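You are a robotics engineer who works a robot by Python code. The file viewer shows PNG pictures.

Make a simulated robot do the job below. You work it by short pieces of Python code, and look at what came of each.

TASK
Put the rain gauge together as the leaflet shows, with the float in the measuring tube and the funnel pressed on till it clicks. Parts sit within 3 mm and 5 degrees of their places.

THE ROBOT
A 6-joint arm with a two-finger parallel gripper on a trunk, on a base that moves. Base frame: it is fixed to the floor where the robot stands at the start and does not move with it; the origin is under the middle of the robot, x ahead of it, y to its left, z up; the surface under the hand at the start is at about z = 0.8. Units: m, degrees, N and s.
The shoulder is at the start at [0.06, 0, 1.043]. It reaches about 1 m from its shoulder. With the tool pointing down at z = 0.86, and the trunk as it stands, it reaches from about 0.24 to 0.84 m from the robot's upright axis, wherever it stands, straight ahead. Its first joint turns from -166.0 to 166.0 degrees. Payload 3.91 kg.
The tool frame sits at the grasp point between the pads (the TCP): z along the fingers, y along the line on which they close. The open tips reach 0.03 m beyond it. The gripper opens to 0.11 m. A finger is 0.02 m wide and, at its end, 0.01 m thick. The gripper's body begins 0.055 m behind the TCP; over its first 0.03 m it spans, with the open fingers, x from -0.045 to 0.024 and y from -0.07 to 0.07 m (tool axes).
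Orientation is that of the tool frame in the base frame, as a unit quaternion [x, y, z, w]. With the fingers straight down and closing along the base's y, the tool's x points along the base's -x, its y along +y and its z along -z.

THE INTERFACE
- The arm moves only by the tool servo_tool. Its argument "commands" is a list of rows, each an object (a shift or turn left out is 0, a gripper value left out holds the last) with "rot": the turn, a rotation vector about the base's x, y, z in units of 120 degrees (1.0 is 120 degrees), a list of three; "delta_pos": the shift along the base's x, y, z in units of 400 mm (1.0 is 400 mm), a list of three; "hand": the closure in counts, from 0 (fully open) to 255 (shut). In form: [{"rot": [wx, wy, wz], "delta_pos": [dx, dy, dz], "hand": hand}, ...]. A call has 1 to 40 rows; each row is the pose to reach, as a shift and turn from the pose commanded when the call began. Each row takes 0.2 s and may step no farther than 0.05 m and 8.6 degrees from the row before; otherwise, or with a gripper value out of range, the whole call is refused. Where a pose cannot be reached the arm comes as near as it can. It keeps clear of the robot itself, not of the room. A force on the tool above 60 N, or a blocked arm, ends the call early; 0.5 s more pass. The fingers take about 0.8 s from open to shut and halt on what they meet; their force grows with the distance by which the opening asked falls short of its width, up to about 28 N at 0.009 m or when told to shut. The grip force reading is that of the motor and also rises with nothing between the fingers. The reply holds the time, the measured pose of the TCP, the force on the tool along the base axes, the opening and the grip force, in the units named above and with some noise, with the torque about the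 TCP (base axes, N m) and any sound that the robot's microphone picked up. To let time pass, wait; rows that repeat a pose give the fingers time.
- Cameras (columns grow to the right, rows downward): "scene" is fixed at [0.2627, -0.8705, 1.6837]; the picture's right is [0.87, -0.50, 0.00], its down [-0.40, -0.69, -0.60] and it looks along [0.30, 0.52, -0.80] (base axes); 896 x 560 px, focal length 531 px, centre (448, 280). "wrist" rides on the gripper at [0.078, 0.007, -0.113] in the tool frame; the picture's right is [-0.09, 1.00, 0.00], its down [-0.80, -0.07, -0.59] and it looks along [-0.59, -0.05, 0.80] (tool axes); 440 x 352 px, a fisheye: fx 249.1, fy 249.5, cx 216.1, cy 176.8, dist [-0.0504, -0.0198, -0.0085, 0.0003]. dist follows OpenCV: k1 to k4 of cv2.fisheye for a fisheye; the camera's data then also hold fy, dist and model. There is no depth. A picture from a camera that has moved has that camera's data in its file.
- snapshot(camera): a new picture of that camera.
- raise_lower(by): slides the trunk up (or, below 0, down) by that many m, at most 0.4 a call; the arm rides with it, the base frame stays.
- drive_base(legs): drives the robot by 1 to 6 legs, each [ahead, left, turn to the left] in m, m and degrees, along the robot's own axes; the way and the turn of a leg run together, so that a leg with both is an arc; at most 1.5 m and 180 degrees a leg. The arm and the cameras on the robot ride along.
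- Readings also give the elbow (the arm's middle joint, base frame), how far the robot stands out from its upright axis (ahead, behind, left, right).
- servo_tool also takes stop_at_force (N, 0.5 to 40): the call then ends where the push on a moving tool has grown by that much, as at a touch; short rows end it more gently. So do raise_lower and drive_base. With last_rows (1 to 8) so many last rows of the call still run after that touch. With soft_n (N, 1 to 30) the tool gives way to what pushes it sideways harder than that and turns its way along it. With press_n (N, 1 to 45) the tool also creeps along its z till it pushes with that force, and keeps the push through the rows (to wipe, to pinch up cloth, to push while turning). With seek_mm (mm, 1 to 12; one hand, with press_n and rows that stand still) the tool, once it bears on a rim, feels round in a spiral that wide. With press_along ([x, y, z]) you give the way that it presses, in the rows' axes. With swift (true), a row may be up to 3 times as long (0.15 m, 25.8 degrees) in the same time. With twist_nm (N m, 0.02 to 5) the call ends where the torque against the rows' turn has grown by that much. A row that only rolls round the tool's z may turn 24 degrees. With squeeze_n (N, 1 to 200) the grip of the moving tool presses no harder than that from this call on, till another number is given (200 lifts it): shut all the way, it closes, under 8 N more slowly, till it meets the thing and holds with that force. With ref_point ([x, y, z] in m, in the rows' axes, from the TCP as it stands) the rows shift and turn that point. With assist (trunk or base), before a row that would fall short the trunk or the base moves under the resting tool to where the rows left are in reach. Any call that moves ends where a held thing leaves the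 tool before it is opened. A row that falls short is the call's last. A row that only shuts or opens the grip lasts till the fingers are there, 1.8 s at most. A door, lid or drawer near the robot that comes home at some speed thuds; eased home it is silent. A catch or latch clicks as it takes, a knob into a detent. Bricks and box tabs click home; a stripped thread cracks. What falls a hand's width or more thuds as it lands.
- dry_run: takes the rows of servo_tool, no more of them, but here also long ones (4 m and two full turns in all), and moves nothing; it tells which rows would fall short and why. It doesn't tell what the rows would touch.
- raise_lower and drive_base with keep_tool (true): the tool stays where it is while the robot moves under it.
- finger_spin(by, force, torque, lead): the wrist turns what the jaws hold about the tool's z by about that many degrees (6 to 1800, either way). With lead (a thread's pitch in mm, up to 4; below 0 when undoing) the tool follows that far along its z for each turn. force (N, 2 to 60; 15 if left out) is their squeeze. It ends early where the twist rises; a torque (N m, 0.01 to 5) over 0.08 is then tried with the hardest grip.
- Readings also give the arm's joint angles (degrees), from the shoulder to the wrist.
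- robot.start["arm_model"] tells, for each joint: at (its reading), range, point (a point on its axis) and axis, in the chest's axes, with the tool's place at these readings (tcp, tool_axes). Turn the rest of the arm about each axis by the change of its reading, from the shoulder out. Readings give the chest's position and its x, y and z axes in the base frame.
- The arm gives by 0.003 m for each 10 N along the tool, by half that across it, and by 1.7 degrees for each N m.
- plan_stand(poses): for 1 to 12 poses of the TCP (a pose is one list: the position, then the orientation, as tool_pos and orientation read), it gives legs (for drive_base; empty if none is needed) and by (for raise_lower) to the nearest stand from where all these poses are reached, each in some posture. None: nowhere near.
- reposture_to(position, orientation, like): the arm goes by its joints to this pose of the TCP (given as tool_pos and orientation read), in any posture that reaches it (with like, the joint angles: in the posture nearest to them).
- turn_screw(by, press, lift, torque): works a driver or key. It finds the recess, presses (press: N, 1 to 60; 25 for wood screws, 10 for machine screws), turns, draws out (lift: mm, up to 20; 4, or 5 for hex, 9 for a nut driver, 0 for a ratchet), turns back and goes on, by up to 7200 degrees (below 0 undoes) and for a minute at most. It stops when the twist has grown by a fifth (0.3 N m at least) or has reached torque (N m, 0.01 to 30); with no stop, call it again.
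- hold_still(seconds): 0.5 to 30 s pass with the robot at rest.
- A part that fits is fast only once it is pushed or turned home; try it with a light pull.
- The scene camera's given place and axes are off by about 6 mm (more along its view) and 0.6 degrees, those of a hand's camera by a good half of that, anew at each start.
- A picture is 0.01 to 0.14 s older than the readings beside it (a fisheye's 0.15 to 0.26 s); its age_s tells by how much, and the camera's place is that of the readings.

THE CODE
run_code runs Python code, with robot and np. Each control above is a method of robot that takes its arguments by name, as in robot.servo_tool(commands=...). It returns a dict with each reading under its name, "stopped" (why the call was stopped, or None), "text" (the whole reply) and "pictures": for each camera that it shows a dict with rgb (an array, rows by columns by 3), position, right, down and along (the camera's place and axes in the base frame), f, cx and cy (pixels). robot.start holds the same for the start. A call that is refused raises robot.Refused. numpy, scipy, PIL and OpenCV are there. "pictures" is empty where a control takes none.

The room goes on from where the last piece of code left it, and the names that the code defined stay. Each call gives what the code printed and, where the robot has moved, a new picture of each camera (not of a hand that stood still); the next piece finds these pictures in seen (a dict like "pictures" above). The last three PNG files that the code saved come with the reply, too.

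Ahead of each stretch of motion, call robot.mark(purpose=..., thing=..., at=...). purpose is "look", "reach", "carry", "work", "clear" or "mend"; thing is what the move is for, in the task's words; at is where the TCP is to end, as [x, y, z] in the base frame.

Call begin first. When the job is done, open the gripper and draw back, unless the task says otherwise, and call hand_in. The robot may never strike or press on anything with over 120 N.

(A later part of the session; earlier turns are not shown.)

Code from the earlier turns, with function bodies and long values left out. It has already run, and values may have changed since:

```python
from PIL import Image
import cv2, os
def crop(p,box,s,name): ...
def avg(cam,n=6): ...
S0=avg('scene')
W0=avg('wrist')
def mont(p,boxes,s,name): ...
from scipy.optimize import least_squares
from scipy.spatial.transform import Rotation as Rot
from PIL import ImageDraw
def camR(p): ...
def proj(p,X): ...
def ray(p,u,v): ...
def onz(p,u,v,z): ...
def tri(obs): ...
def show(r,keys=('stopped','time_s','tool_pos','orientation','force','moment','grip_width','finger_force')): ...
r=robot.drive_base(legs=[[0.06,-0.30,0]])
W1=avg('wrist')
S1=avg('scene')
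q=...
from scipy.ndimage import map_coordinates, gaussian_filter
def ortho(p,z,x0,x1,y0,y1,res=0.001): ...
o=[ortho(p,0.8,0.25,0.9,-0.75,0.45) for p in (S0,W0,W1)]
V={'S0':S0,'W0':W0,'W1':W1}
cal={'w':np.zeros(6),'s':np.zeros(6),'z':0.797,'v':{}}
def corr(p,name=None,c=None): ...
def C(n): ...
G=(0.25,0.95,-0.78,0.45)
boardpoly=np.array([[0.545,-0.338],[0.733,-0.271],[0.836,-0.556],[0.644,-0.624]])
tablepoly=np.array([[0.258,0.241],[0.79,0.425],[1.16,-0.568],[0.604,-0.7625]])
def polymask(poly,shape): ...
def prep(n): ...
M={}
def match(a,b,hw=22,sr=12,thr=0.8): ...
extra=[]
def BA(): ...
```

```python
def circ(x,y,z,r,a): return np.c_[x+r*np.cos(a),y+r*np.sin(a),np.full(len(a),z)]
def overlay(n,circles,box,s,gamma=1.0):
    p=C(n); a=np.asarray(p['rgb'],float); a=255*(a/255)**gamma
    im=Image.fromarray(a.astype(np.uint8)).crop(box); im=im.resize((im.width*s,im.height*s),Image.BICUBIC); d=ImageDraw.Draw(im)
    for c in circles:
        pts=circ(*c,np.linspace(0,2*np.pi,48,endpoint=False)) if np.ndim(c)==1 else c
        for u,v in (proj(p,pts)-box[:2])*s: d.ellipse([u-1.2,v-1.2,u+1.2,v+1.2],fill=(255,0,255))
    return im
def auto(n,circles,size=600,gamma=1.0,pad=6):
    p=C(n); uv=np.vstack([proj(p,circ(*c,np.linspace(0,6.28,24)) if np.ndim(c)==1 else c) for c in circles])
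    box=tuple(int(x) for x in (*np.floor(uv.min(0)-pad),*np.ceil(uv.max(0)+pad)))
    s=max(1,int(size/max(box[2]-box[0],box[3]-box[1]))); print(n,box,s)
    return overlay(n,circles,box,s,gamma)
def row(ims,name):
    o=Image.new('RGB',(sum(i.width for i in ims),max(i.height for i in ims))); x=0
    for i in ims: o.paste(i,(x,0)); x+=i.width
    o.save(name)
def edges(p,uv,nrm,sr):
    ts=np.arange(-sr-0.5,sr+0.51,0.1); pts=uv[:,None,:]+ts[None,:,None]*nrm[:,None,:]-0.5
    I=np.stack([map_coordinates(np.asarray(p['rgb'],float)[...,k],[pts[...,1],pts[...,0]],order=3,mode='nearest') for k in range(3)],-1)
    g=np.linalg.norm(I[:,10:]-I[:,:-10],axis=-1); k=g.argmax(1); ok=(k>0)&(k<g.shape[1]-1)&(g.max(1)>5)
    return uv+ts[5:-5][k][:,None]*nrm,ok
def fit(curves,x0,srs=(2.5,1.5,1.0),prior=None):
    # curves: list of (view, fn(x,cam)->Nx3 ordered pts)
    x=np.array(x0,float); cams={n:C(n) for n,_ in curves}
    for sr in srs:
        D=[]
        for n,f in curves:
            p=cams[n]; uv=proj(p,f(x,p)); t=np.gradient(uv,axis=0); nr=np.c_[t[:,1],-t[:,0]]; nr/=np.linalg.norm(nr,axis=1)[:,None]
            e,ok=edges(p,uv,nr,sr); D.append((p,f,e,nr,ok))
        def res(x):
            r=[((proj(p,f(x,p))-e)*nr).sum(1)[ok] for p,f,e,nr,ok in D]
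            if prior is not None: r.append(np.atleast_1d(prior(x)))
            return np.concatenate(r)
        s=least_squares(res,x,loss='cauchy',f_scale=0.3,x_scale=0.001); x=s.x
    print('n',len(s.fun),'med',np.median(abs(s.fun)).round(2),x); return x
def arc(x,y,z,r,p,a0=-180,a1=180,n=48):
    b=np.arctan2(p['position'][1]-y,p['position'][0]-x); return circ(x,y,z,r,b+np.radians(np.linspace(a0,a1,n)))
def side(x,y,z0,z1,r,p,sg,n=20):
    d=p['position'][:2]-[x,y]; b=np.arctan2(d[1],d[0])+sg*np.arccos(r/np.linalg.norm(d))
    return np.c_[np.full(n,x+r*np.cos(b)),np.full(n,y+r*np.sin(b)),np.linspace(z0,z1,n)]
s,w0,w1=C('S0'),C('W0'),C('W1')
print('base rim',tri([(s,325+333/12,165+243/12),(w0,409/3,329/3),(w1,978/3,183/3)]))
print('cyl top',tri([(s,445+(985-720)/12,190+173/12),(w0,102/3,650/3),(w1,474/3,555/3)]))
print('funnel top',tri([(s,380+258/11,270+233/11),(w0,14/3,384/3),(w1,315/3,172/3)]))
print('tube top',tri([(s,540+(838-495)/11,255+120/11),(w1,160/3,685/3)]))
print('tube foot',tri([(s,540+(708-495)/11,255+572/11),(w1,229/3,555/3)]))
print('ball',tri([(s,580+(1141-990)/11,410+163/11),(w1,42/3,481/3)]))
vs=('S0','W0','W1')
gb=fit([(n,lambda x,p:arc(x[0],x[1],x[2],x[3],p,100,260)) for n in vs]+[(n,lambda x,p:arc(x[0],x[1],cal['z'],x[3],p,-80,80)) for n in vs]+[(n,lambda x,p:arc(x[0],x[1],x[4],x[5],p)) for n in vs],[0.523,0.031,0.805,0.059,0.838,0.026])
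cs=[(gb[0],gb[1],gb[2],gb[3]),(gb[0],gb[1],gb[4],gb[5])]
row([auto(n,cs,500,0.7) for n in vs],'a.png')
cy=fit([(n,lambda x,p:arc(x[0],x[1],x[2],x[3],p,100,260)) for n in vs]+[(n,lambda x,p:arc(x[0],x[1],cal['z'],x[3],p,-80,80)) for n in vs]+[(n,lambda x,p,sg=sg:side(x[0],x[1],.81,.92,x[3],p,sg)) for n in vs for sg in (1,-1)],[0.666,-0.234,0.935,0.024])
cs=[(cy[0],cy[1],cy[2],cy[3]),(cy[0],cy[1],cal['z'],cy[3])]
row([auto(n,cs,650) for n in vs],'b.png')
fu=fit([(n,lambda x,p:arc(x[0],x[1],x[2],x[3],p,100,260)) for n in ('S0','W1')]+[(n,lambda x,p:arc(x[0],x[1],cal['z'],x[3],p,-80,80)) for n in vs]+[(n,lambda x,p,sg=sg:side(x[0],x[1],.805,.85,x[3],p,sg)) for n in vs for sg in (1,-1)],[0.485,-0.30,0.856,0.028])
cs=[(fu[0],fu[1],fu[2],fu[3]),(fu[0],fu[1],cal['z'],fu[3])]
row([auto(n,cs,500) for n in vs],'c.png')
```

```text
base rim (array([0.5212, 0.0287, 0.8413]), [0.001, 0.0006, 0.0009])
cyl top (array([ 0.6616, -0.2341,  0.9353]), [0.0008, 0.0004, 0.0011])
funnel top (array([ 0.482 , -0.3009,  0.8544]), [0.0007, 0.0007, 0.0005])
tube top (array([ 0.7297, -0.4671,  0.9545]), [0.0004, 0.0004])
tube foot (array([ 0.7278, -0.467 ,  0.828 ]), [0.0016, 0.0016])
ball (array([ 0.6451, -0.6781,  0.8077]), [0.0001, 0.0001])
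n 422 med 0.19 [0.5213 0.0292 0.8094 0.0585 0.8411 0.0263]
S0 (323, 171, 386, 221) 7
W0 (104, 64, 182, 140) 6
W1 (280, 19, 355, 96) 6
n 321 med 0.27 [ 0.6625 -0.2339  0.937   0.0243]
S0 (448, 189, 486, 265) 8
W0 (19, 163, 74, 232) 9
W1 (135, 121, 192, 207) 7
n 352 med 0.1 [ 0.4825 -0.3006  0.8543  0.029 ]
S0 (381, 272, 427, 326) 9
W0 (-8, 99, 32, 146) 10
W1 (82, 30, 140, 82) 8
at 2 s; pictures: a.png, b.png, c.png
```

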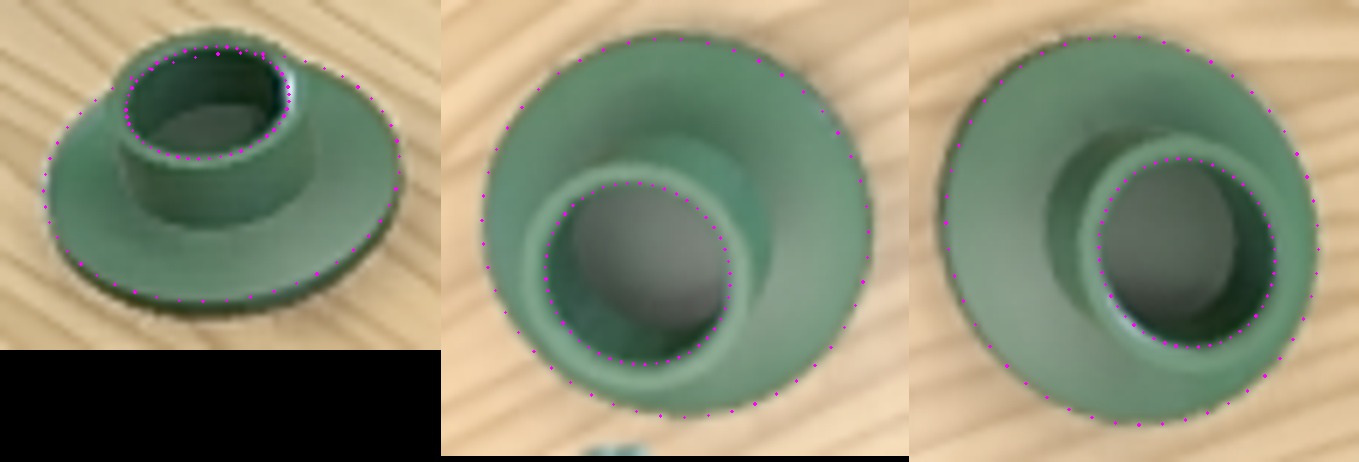

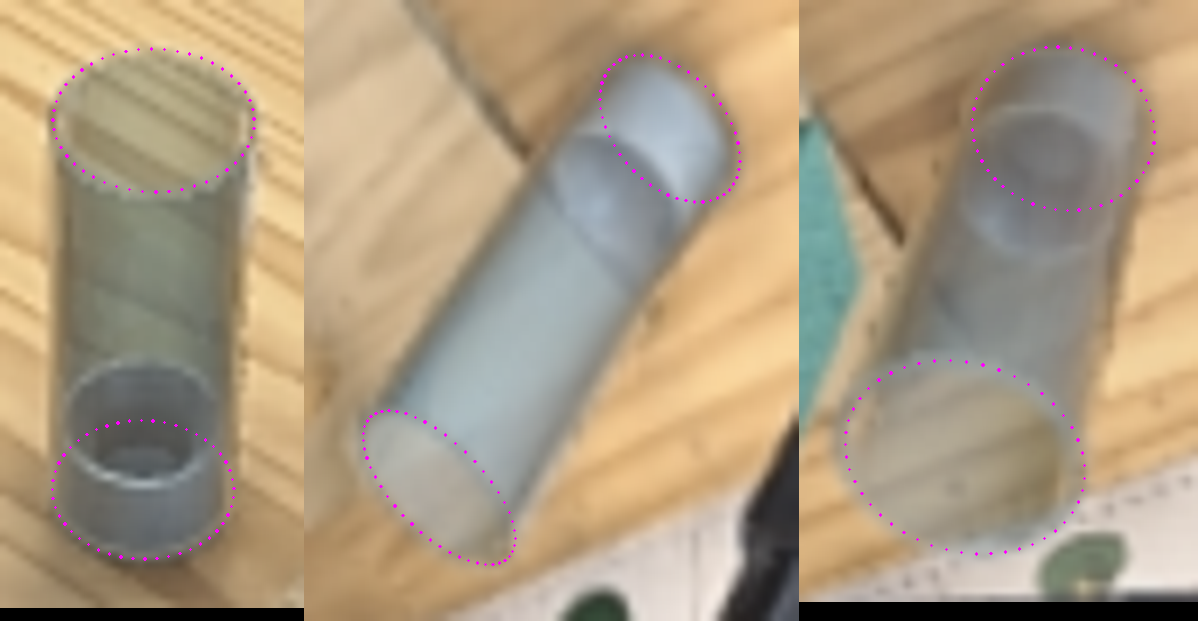

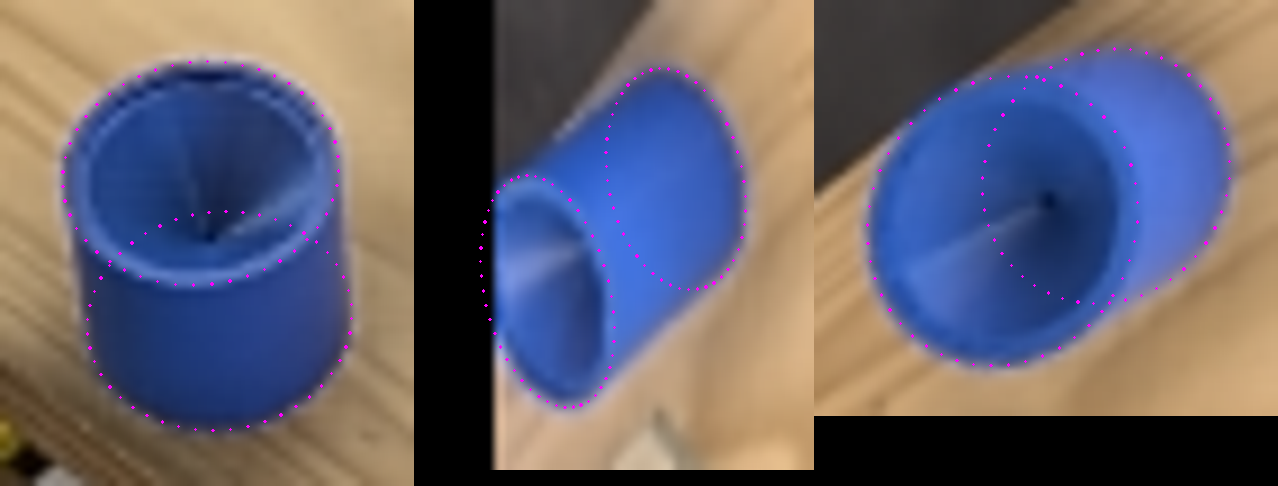

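```python
last=r
R0=Rot.from_quat([0,1,0,0])
def yawR(a): return Rot.from_euler('z',a,degrees=True)*R0
def cnt(w): return int(round(np.clip(255*(1-w/0.11),0,255)))
cmd={'p':np.array([0.5398,-0.1412,1.0842]),'R':Rot.from_rotvec([-0.0005,0,-0.0045])*R0}
def mkrows(way,R=None,width=None,v=0.04,blend=0.04,wspan=(0,1)):
    pts=[cmd['p']]+[np.array(w,float) for w in way]; path=[pts[0]]
    for i in range(1,len(pts)-1):
        a,b,c=pts[i-1:i+2]; la,lc=np.linalg.norm(a-b),np.linalg.norm(c-b); d=min(blend,la*.5,lc*.5)
        A=b+(a-b)/la*d; Cc=b+(c-b)/lc*d
        path+=[(1-t)**2*A+2*t*(1-t)*b+t*t*Cc for t in np.linspace(0,1,12)]
    path.append(pts[-1]); path=np.array(path); S=np.r_[0,np.cumsum(np.linalg.norm(np.diff(path,axis=0),axis=1))]
    rv=np.zeros(3) if R is None else (R*cmd['R'].inv()).as_rotvec(degrees=True)
    n=max(2,int(np.ceil(max(S[-1]/v,np.linalg.norm(rv)/7)))+2)
    w=np.minimum(1,np.minimum(np.arange(1,n+1),np.arange(n,0,-1))/3); f=np.cumsum(w)/w.sum(); rows=[]
    w0=last['grip_width']
    for t in f:
        p=np.array([np.interp(t*S[-1],S,path[:,k]) for k in range(3)])
        d={'delta_pos':((p-cmd['p'])/0.4).tolist(),'rot':(rv*t/120).tolist()}
        if width is not None: d['hand']=cnt(w0+(width-w0)*np.clip((t-wspan[0])/(wspan[1]-wspan[0]),0,1))
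        rows.append(d)
    return rows
def go(way,R=None,width=None,v=0.04,blend=0.04,wspan=(0,1),then=None,**kw):
    global last
    rows=mkrows(way,R,width,v,blend,wspan)
    if then is not None: rows.append(dict(rows[-1],hand=then))
    last=robot.servo_tool(commands=rows,**kw)
    if last['stopped'] is None:
        cmd['p']=np.array(way[-1],float)
        if R is not None: cmd['R']=R
    else: cmd['p']=np.array(last['tool_pos']); print(last['text'])
    show(last); snd(last); return last
def snd(r):
    for l in r['text'].split('\n'):
        if l.split(':')[0] not in robot.start: print('>>',l)
T={}
def take(i,scene=True):
    V['W%d'%i]=avg('wrist'); T[i]=(np.array(last['tool_pos']),Rot.from_quat(last['orientation']),cmd['p'].copy(),cmd['R'])
    if scene: V['S%d'%i]=avg('scene')
robot.mark(purpose='reach',thing='clear outer cylinder',at=[0.662,-0.234,0.911])
go([[0.662,-0.234,1.02],[0.662,-0.234,0.985]],R=R0,width=0.08)
take(2)
for a in ('S0','W0','W1'): print(match(a,'W2'))
BA()
print({a:b for a,b in V['W2'].items() if a!='rgb'})
cs=[(cy[0],cy[1],.936,.025),(cy[0],cy[1],cal['z'],.025)]
row([auto('W2',cs,900,pad=20),auto('S2',cs,900,pad=40)],'a.png')
```

```text
{'stopped': None, 'time_s': 4.8, 'tool_pos': [0.6618, -0.2373, 0.9857], 'orientation': [0.002, 1.0, 0.001, 0.0], 'force': [0.9, -0.7, -0.2], 'moment': [0.0, -0.01, -0.04], 'grip_width': 0.079, 'finger_force': 0.1}
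>> joints allow a turn about the tool's z of: [150.0, -180.0]
173
62
100
S0 W0 240 0.54; S0 W1 284 0.69; W0 W1 201 0.58; S0 W2 173 0.55; W0 W2 62 0.97; W1 W2 100 0.57; 
w [ 0.0005 -0.0023  0.0039 -0.0007  0.0009 -0.0014] [0.0009 0.0011 0.0013 0.0024 0.0023 0.0023] 
s [-0.0005 -0.0053  0.0069 -0.0007  0.0026  0.0113] [0.0002 0.0008 0.001  0.0025 0.0024 0.0025] 
z 0.7956318404315655 0.002351688381682376
W0 [-0.0009  0.001  -0.      0.0002  0.0005 -0.0001]
W1 [ 0.0029  0.0002 -0.0005  0.0004 -0.0022  0.0007]
W2 [-0.002  -0.0011  0.0002 -0.0007  0.0017 -0.0006]
{'position': array([ 0.5824, -0.2297,  1.0994]), 'right': array([0.0901, 0.9959, 0.0033]), 'down': array([ 0.8001, -0.0743,  0.5952]), 'along': array([ 0.593 , -0.051 , -0.8036]), 'f': 249.1, 'cx': 216.1, 'cy': 176.8, 'fy': 249.5, 'dist': array([-0.0504, -0.0198, -0.0085,  0.0003]), 'model': 'fisheye', 'age_s': 0.227, 't': None}
W2 (164, 44, 273, 181) 6
S2 (412, 154, 519, 299) 6
at 5 s; pictures: scene, wrist, a.png
```

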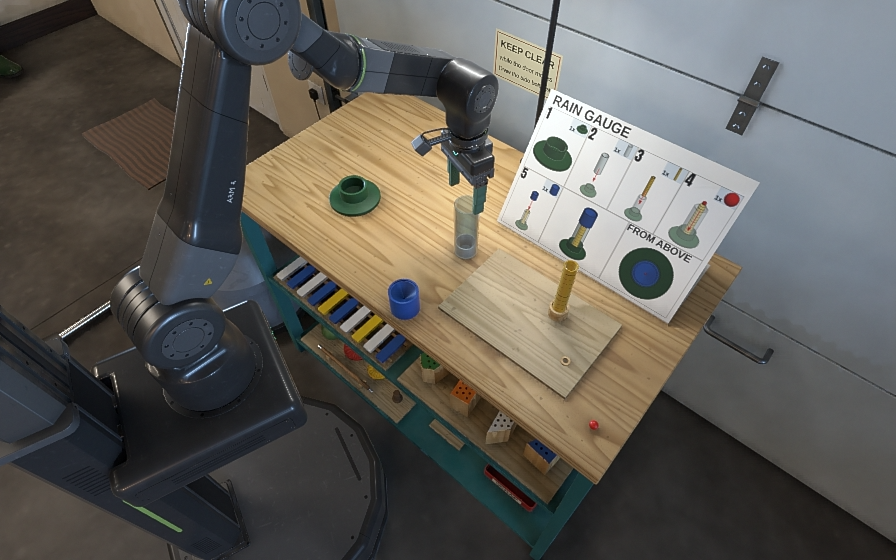

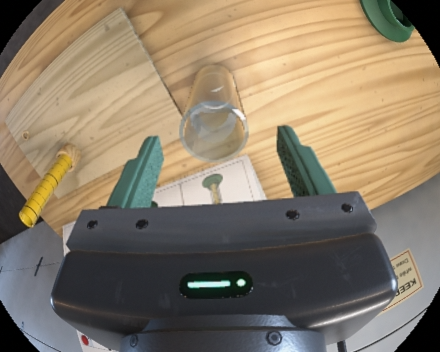

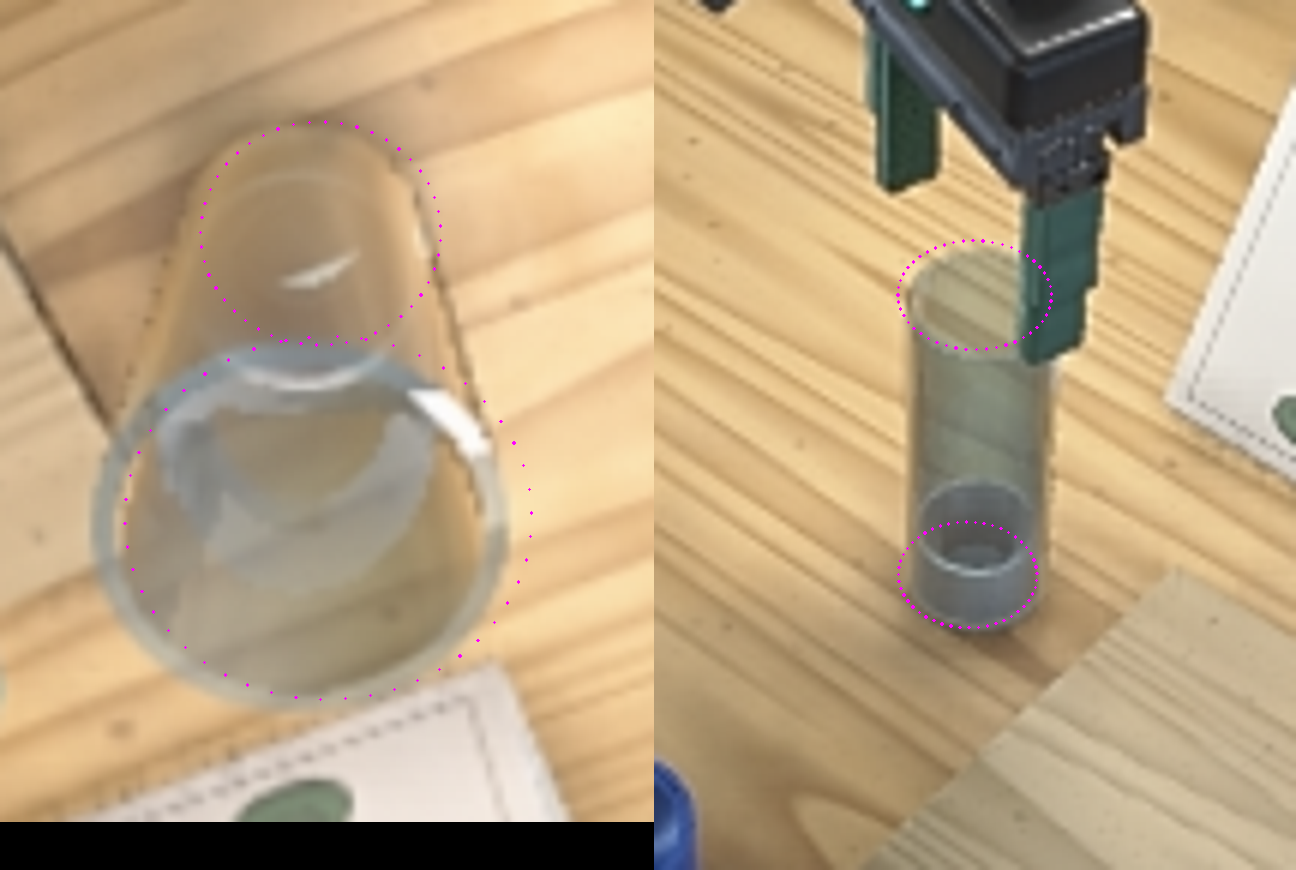

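```python
print(last['text'])
import inspect
sig={'W0':0.002,'W1':0.002}
def BA():
    ws=sorted({n for k in M for n in k if n[0]=='W'},key=lambda s:int(s[1:]))
    def un(x): return {'w':x[:6],'s':x[6:12],'z':x[12],'v':{n:x[13+6*i:19+6*i] for i,n in enumerate(ws)}}
    def res(x,rep=False):
        c=un(x); cs={n:corr(V[n],n,c) for n in {n for k in M for n in k}}; R=[]
        for (a,b),(da,db,Wt) in M.items():
            P_=[]
            for n,d in ((a,da),(b,db)):
                D=d@camR(cs[n]); o=cs[n]['position']; P_.append(o[:2]+D[:,:2]*((c['z']-o[2])/D[:,2])[:,None])
            e=np.einsum('nij,nj->ni',Wt,P_[0]-P_[1]).ravel()
            if rep: print(a,b,len(da),round(float(np.median(abs(e))),2),end='; ')
            R.append(0.5*np.sign(e)*np.sqrt(4*np.log1p(e**2/4)))
        R+=[c['w'][:3]/0.004,c['w'][3:]/0.0025,c['s'][:3]/0.008,c['s'][3:]/[0.005,0.005,0.012],[(c['z']-0.8)/0.005]]
        for n in ws: R+=[c['v'][n][:3]/0.0015,c['v'][n][3:]/[sig.get(n,0.0004),sig.get(n,0.0004),0.0004]]
        for f in extra: R.append(f(c))
        return np.concatenate(R)
    x0=np.concatenate([cal['w'],cal['s'],[cal['z']]]+[cal['v'].get(n,np.zeros(6)) for n in ws])
    s=least_squares(res,x0,x_scale=0.001); cal.update(un(s.x)); res(s.x,True)
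    sd=np.sqrt(np.diag(np.linalg.inv(s.jac.T@s.jac)))
    print('\nw',cal['w'],sd[:6],'\ns',cal['s'],sd[6:12],'\nz',round(cal['z'],4),sd[12].round(4))
    for n in ws: print(n,cal['v'][n])
BA()
def fingers(i,w,tip=0.03,hx=0.01):
    p,R=T[i][:2]; pts=[]
    for sg in (1,-1):
        pts+=[[x,sg*w/2,tip] for x in np.linspace(-hx,hx,5)]+[[x,sg*w/2,z] for x in(-hx,hx) for z in np.linspace(-0.02,tip,11)]+[[x,sg*(w/2+.01),tip] for x in (-hx,hx)]
    return p+R.apply(pts)
row([auto('W2',[fingers(2,.079)],1300,pad=15)],'a.png')
T[1]=(np.array([0.5398,-0.1414,1.0843]),Rot.from_rotvec([-0.001,0,-0.0045])*R0)
T[0]=(np.array([0.4796,0.16,1.0842]),R0)
row([auto('S2',[fingers(2,.079)],800,pad=8),auto('S1',[fingers(1,.11)],800,pad=8),auto('S0',[fingers(0,.11)],800,pad=8)],'b.png')
```

```text
time_s: 4.8
tool_pos: [0.6618, -0.2373, 0.9857]
orientation: [0.002, 1.0, 0.001, 0.0]
force: [0.9, -0.7, -0.2]
moment: [0.0, -0.01, -0.04]
grip_width: 0.079
finger_force: 0.1
joint angles: [-13.9, 40.8, 0.0, 76.4, 0.2, 62.6, 13.7]
elbow: [0.3536, -0.2422, 1.4032]
joints allow a turn about the tool's z of: [150.0, -180.0]
trunk travel left (down, up): [-0.458, 0.082]
robot x, y, heading: [0.0575, -0.2971, -0.3]
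stands out: [0.647, 0.28, 0.28, 0.28]
chest position: [0.0612, -0.3004, 1.0432]
chest axes: [[1.0, -0.0044, -0.0014], [0.0044, 1.0, -0.0004], [0.0014, 0.0004, 1.0]]
S0 W0 240 0.55; S0 W1 284 0.66; W0 W1 201 0.53; S0 W2 173 0.54; W0 W2 62 0.92; W1 W2 100 0.51; 
w [ 0.0005 -0.0009  0.0022  0.      0.0006 -0.0014] [0.0009 0.0016 0.002  0.0023 0.0022 0.0022] 
s [-0.0004 -0.0067  0.0051  0.0015  0.0017  0.016 ] [0.0002 0.0015 0.0019 0.0027 0.0023 0.0036] 
z 0.7974 0.0023
W0 [-0.001   0.0011  0.      0.001  -0.0035 -0.0002]
W1 [ 0.0031  0.0005 -0.0004  0.0016 -0.0045  0.0005]
W2 [-0.002  -0.0015  0.0001 -0.0001  0.0003 -0.0003]
W2 (119, 111, 309, 227) 6
S2 (440, 155, 493, 224) 11
Traceback (most recent call last):
  File "code9", line 35, in <module>
    row([auto('S2',[fingers(2,.079)],800,pad=8),auto('S1',[fingers(1,.11)],800,pad=8),auto('S0',[fingers(0,.11)],800,pad=8)],'b.png')
                                                ~~~~^^^^^^^^^^^^^^^^^^^^^^^^^^^^^^^^^
  File "code7", line 11, in auto
    p=C(n); uv=np.vstack([proj(p,circ(*c,np.linspace(0,6.28,24)) if np.ndim(c)==1 else c) for c in circles])
  File "code6", line 18, in C
    def C(n): return corr(V[n],n)
                          ~^^^
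KeyError: 'S1'
at 5 s; pictures: a.png
```

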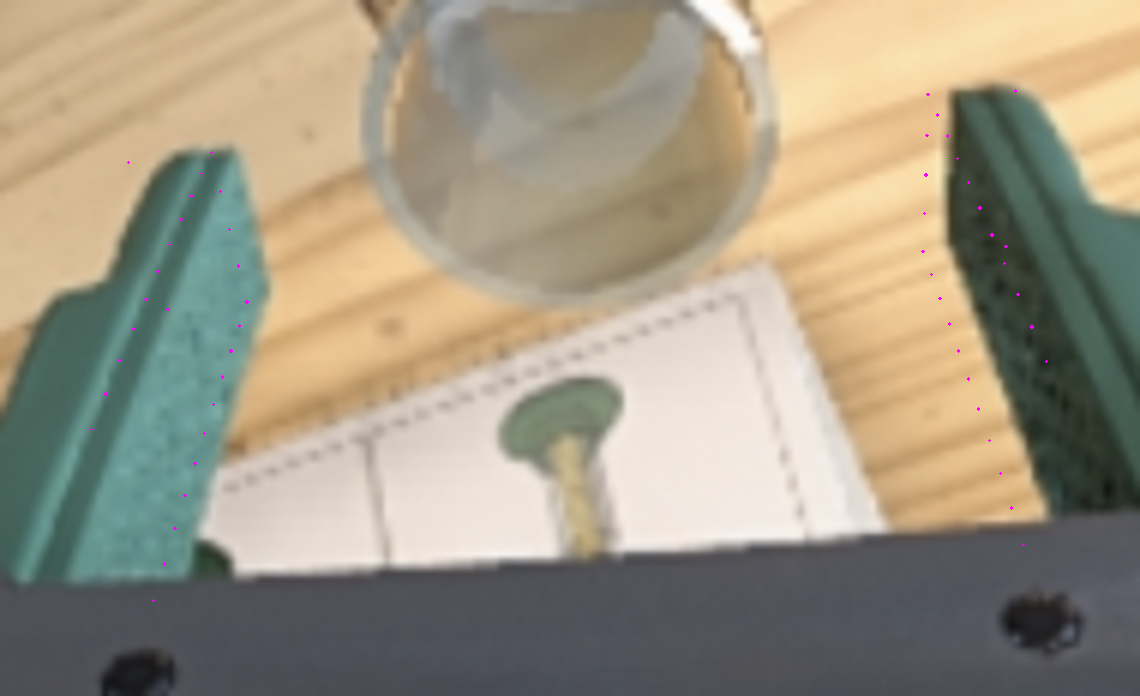

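```python
V['S1']=S1
row([auto('S2',[fingers(2,.079)],800,pad=8),auto('S1',[fingers(1,.11)],800,pad=8),auto('S0',[fingers(0,.11)],800,pad=8)],'b.png')
al=np.array([-0.5927,-0.0528,0.8037]); al/=np.linalg.norm(al); ri=np.array([-0.0528,0.5927,0]); ri/=np.linalg.norm(ri); Rct=np.array([ri,np.cross(al,ri),al]); print(Rct)
def camtool(t):
    q=dict(W0); R=Rot.from_rotvec(cal['w'][:3]).as_matrix().T@Rct; q['position']=np.array(t); q['right'],q['down'],q['along']=R; return q
fo=[(0.079,np.array([[233,147],[270,287],[950,91],[946,243]])/6+[119,111]),(0.11,np.array([[413,416],[431,480],[896,377],[892,446]])/3)]
def fres(x):
    q=camtool(x[:3]); return np.concatenate([(proj(q,np.array([[x[3],-w/2,.03],[-x[3],-w/2,.03],[x[3],w/2,.03],[-x[3],w/2,.03]]))-o).ravel() for w,o in fo])
s_=least_squares(fres,[0.078,0.007,-0.113,0.01],x_scale=.001); print(s_.x,s_.fun.round(2)); tct=s_.x[:3]
def tool(n):
    p=C(n); q=camtool(tct); R=camR(p).T@camR(q); return p['position']-R@tct,Rot.from_matrix(R)
for i in range(3):
    p,R=tool('W%d'%i); print(i,p,T[i][0],(R*R0.inv()).as_rotvec())
am=robot.start['arm_model']
def fk(r):
    X=np.array(am['tcp']); 
    for j in range(6,-1,-1):
        Rj=Rot.from_rotvec(np.array(am['axis'][j])*np.radians(r['joint angles'][j]-am['at'][j])); X=Rj.apply(X-am['point'][j])+am['point'][j]
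    return np.array(r['chest position'])+X@np.array(r['chest axes'])
print(fk(robot.start),fk(r),fk(last))
c2=fit([('W2',lambda x,p:arc(x[0],x[1],x[2],x[3],p,60,300,80))]+[('S0',lambda x,p:arc(x[0],x[1],x[2],x[3],p,90,270)),('W1',lambda x,p:arc(x[0],x[1],x[2],x[3],p,90,270))],[0.6635,-0.2385,0.935,0.025],srs=(3,1.5,1))
cs=[c2,(c2[0],c2[1],cal['z'],c2[3])]
row([auto(n,cs,800,pad=8) for n in ('W2','S0','W1')],'a.png')
```

```text
S2 (440, 155, 493, 224) 11
S1 (351, 99, 411, 180) 9
S0 (263, 31, 316, 103) 11
[[-0.0887  0.9961  0.    ]
 [-0.8005 -0.0713 -0.595 ]
 [-0.5927 -0.0528  0.8037]]
[ 0.0795  0.0056 -0.1163  0.0092] [ 0.73  0.34 -0.1   0.09 -0.24  0.09 -0.38 -1.25 -0.31 -0.22 -0.09  0.88
  0.47 -0.27 -0.07  0.37]
0 [0.4809 0.1595 1.0824] [0.4796 0.16   1.0842] [-0.0016  0.001   0.0008]
1 [ 0.5414 -0.144   1.0824] [ 0.5398 -0.1414  1.0843] [ 0.0009  0.0018 -0.0026]
2 [ 0.6615 -0.2346  0.9843] [ 0.6618 -0.2373  0.9857] [ 0.0012 -0.002  -0.0013]
[0.4782 0.1603 1.0847] [ 0.539  -0.1419  1.0852] [ 0.6614 -0.2363  0.9869]
n 134 med 0.25 [ 0.6615 -0.2393  0.9383  0.0239]
W2 (171, 56, 253, 168) 7
S0 (446, 187, 487, 268) 9
W1 (131, 118, 193, 208) 8
at 5 s; pictures: b.png, a.png
```

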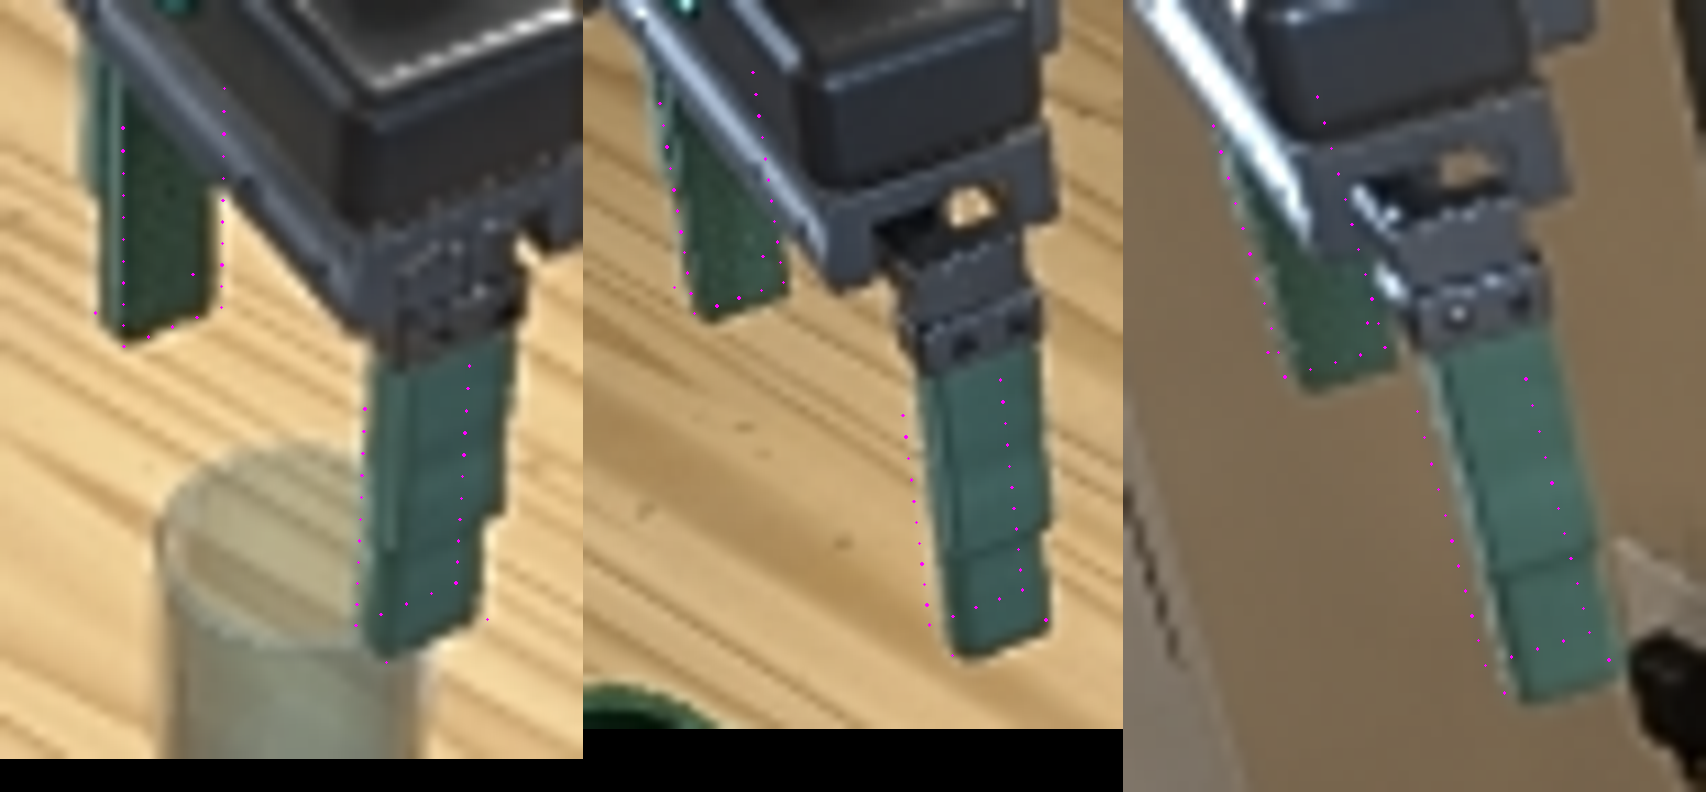

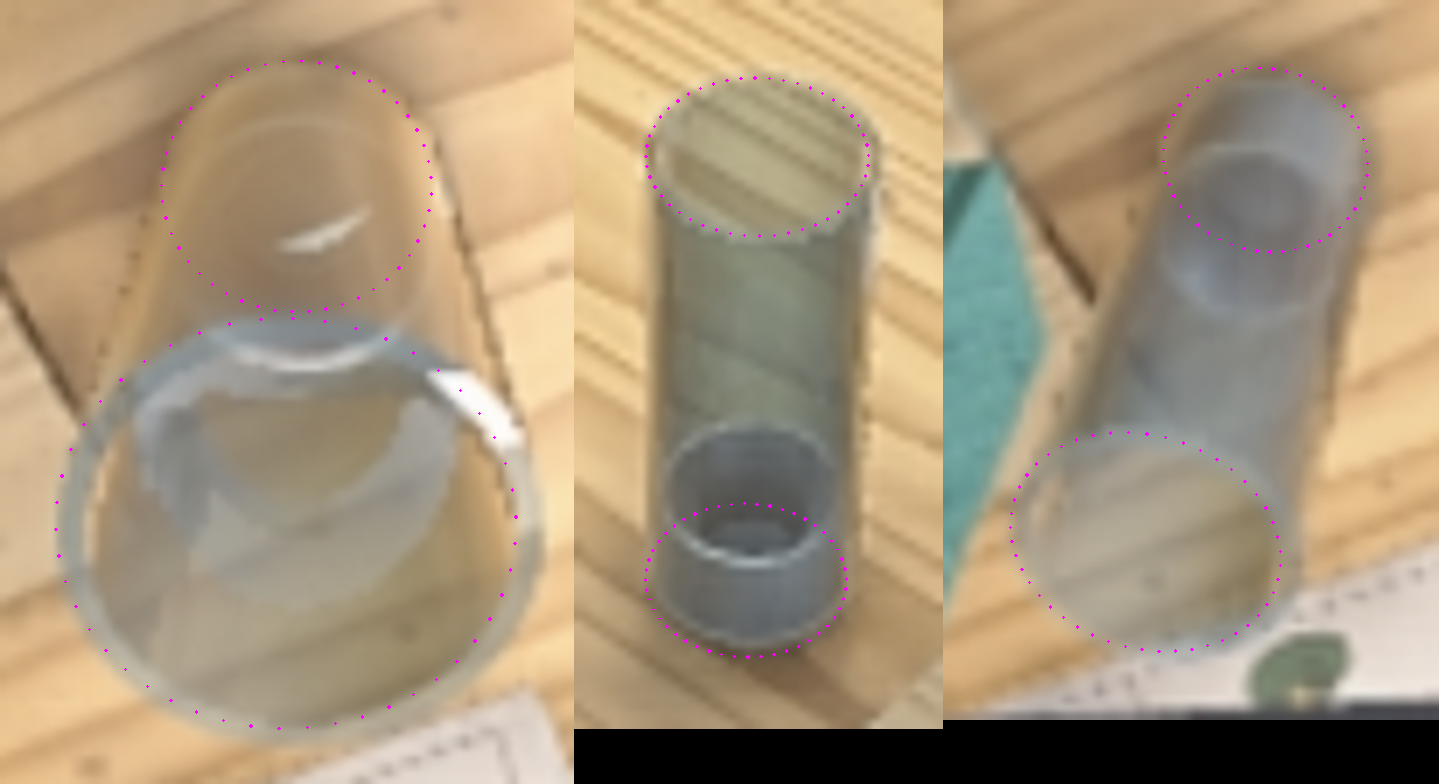

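```python
def mfit(obs,x0,prior=None):
    # obs: (view, pts, fn(x)->(cx,cy,z,r))
    def res(x):
        o=[]
        for n,pts,f in obs:
            p=C(n); c=f(x)
            for u,v in pts:
                X=onz(p,u,v,c[2]); o.append((np.hypot(X[0]-c[0],X[1]-c[1])-c[3])*p['f']/np.linalg.norm(X-p['position']))
        return np.r_[o,prior(x) if prior else []]
    s=least_squares(res,x0,x_scale=.001); print(s.x,s.fun.round(1)); return s.x
c2=mfit([('W2',np.array([[56,535],[546,520],[305,745],[300,317]])/7+[171,56],lambda x:x),('S0',np.array([[645-574,158],[881-574,158],[762-574,72],[762-574,243]])/9+[446,187],lambda x:x)],[0.662,-0.238,0.936,0.025])
c2=fit([('W2',lambda x,p:arc(x[0],x[1],x[2],x[3],p,-180,180,80)),('W2',lambda x,p:arc(x[0],x[1],x[2],x[4],p,50,310,60))]+[('S0',lambda x,p:arc(x[0],x[1],x[2],x[3],p,90,270)),('W1',lambda x,p:arc(x[0],x[1],x[2],x[3],p,90,270))],list(c2)+[0.022],srs=(1.2,1))
cs=[c2[:4],(c2[0],c2[1],c2[2],c2[4]),(c2[0],c2[1],cal['z'],c2[3])]
row([auto(n,cs,800,pad=8) for n in ('W2','S0','W1')],'a.png')
print(c2[:3]-tool('W2')[0])
```

```text
[ 0.6639 -0.2379  0.9358  0.0257] [ 0.3  0.3 -0.3 -0.4 -0.1 -0.2  0.1  0.1]
n 209 med 0.17 [ 0.6641 -0.2381  0.9351  0.0259  0.0229]
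W2 (171, 57, 257, 171) 7
S0 (445, 187, 489, 268) 9
W1 (131, 118, 194, 209) 8
[ 0.0026 -0.0035 -0.0492]
at 5 s; pictures: a.png
```

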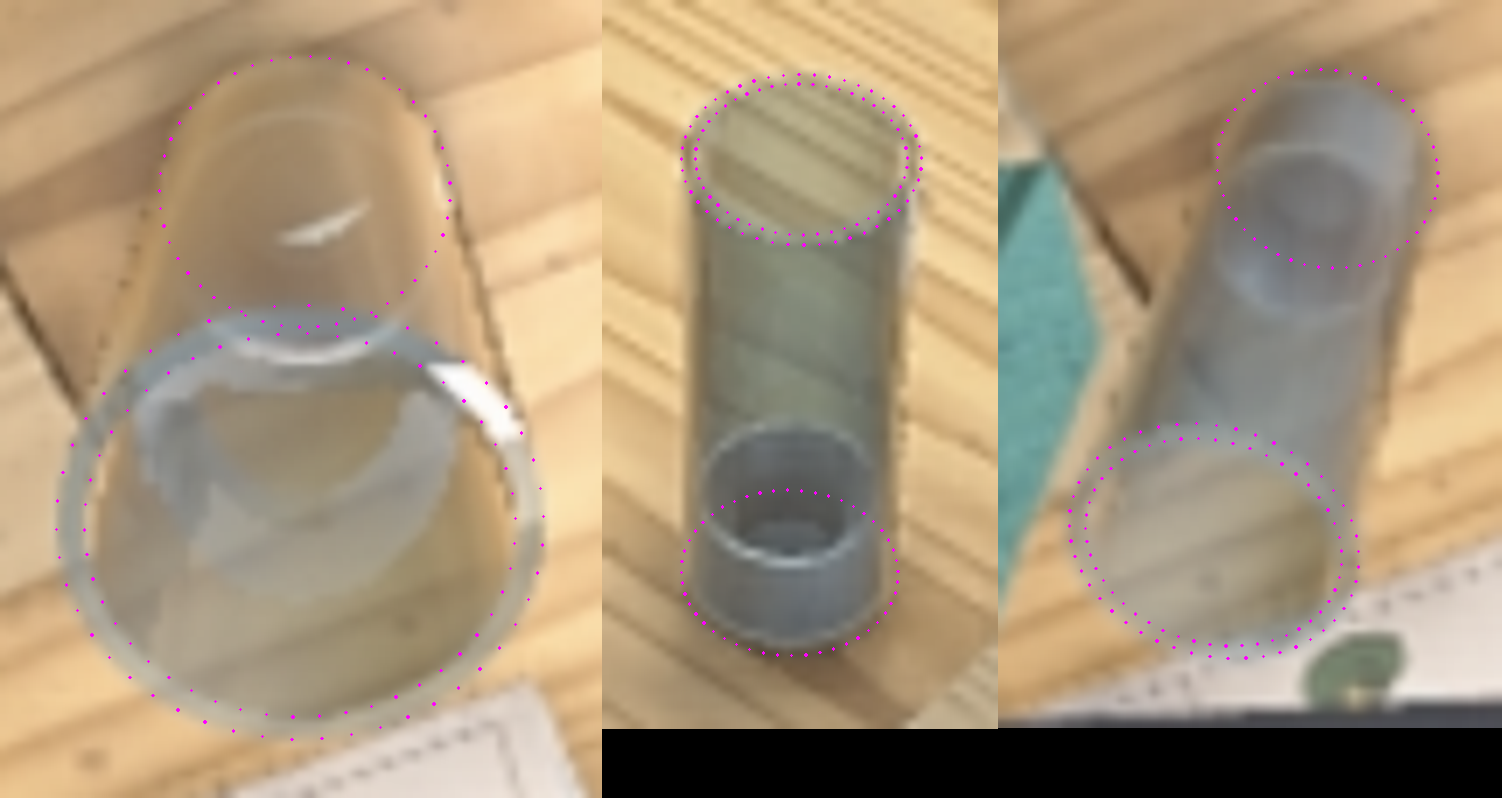

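```python
tg=cmd['p']+[0.0026,-0.0035,-0.071]
robot.mark(purpose='reach',thing='clear outer cylinder',at=tg.tolist())
go([tg],v=0.025,then=255,squeeze_n=200)
take(3)
for a in ('S0','W2'): print(match(a,'W3'))
BA()
def tl(i):
    p,R=tool('W%d'%i); print('vis',p,(R*R0.inv()).as_rotvec(),'read',T[i][0],'cmd',T[i][2]); return p,R
tl(3)
row([auto(n,cs,800,pad=20) for n in ('W3','S3')],'a.png')
```

```text
{'stopped': None, 'time_s': 7.3, 'tool_pos': [0.6633, -0.2402, 0.9161], 'orientation': [0.002, 1.0, 0.0, -0.002], 'force': [-0.2, -0.2, -0.3], 'moment': [-0.01, 0.0, -0.03], 'grip_width': 0.0513, 'finger_force': 28.3}
>> joints allow a turn about the tool's z of: [160.0, -180.0]
121
129
S0 W0 240 0.56; S0 W1 284 0.66; W0 W1 201 0.53; S0 W2 173 0.54; W0 W2 62 0.95; W1 W2 100 0.53; S0 W3 121 0.48; W2 W3 129 0.33; 
w [-0.0002 -0.0011  0.002  -0.0001  0.0006 -0.0014] [0.0008 0.0016 0.002  0.0023 0.0022 0.0022] 
s [-0.0004 -0.0067  0.0053  0.0013  0.0016  0.0159] [0.0002 0.0015 0.0019 0.0026 0.0022 0.0031] 
z 0.7974 0.0022
W0 [-0.0007  0.0018 -0.0002  0.0009 -0.003  -0.0002]
W1 [ 0.0035  0.0012 -0.0006  0.0014 -0.0041  0.0005]
W2 [-0.0016 -0.0007 -0.0002 -0.0002  0.0007 -0.0004]
W3 [-0.0011 -0.0023  0.0007  0.0002 -0.0004  0.0002]
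vis [ 0.6629 -0.2375  0.9142] [ 0.0002  0.0021 -0.0018] read [ 0.6633 -0.2402  0.9161] cmd [ 0.6646 -0.2375  0.914 ]
W3 (147, 56, 290, 248) 4
S3 (433, 175, 501, 280) 7
at 7 s; pictures: scene, wrist, a.png
```

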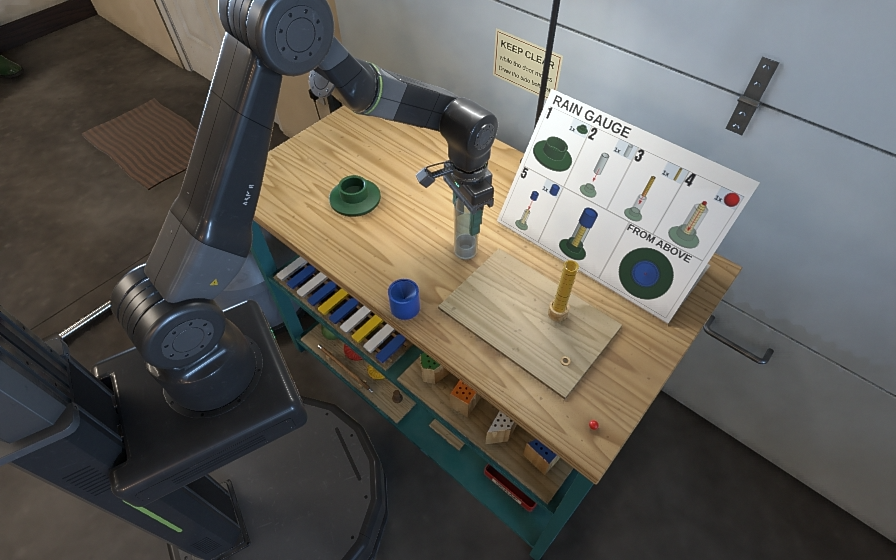

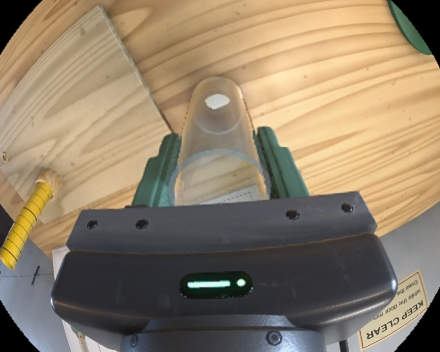

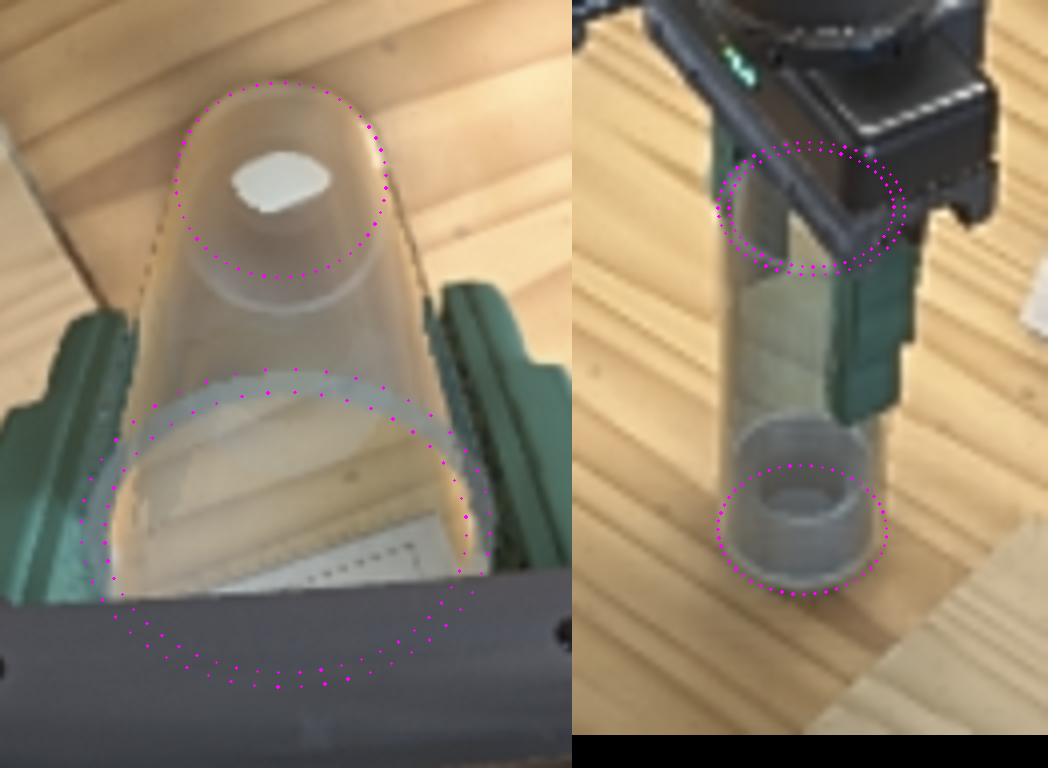

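```python
vs=('S0','W0','W1')
def fitbase(x0):
    return fit([(n,lambda x,p:arc(x[0],x[1],x[2],x[3],p,100,260)) for n in vs]+[(n,lambda x,p:arc(x[0],x[1],cal['z'],x[3],p,-80,80)) for n in vs]+[(n,lambda x,p:arc(x[0],x[1],x[4],x[5],p)) for n in vs],x0)
gb=fitbase([0.5235,0.026,0.8075,0.0587,0.8395,0.0265])
tg=np.array([gb[0]-0.0005,gb[1],gb[4]+0.1168+0.012])
robot.mark(purpose='carry',thing='clear outer cylinder',at=[tg[0],tg[1],0.924])
go([cmd['p']+[0,0,0.075],[tg[0],tg[1],0.995],tg],v=0.04)
take(4)
for a in ('S0','W0','W1'): print(match(a,'W4'))
BA(); p4,R4=tl(4)
gb=fitbase(gb)
cb=p4+R4.apply([-0.0012,0,0.1168]); ct=p4+R4.apply([-0.0012,0,-0.021]); print(cb)
cs=[(gb[0],gb[1],gb[2],gb[3]),(gb[0],gb[1],gb[4],0.0325),(*cb,0.0259),(*ct,0.0259)]
row([auto(n,cs,900,pad=10) for n in ('W4','S4')],'a.png')
```

```text
n 423 med 0.19 [0.523  0.0271 0.8076 0.0587 0.8395 0.0263]
{'stopped': None, 'time_s': 10.2, 'tool_pos': [0.5194, 0.0265, 0.9695], 'orientation': [0.002, 1.0, 0.0, -0.001], 'force': [-0.5, 1.2, -0.9], 'moment': [-0.02, 0.0, -0.02], 'grip_width': 0.0513, 'finger_force': 28.2}
>> joints allow a turn about the tool's z of: [120.0, -220.0]
175
164
177
S0 W0 240 0.54; S0 W1 284 0.67; W0 W1 201 0.53; S0 W2 173 0.55; W0 W2 62 0.98; W1 W2 100 0.52; S0 W3 121 0.49; W2 W3 129 0.33; S0 W4 175 0.75; W0 W4 164 0.54; W1 W4 177 0.53; 
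w [-0.0005 -0.0012  0.0015  0.0001  0.0008 -0.0016] [0.0007 0.001  0.0013 0.0023 0.0022 0.0022] 
s [-0.0004 -0.0066  0.0051  0.0013  0.0022  0.0133] [0.0002 0.0009 0.0011 0.0024 0.0022 0.0026] 
z 0.7963 0.0022
W0 [-0.0004  0.0019 -0.0004  0.0001 -0.0018 -0.0004]
W1 [ 0.0037  0.0013 -0.0008  0.0009 -0.0038  0.0003]
W2 [-0.0014 -0.0005 -0.0003 -0.0003  0.0008 -0.0007]
W3 [-0.0008 -0.002   0.0005  0.0001 -0.0004 -0.0004]
W4 [-0.0011 -0.0006  0.0008  0.0002 -0.0001  0.0013]
vis [0.5198 0.0269 0.9678] [-0.0007  0.0034 -0.0031] read [0.5194 0.0265 0.9695] cmd [0.5225 0.0271 0.9683]
n 422 med 0.19 [0.5228 0.028  0.8066 0.0589 0.8386 0.0264]
[0.5206 0.0268 0.851 ]
W4 (158, 31, 281, 238) 4
S4 (318, 113, 390, 225) 8
at 10 s; pictures: scene, wrist, a.png
```

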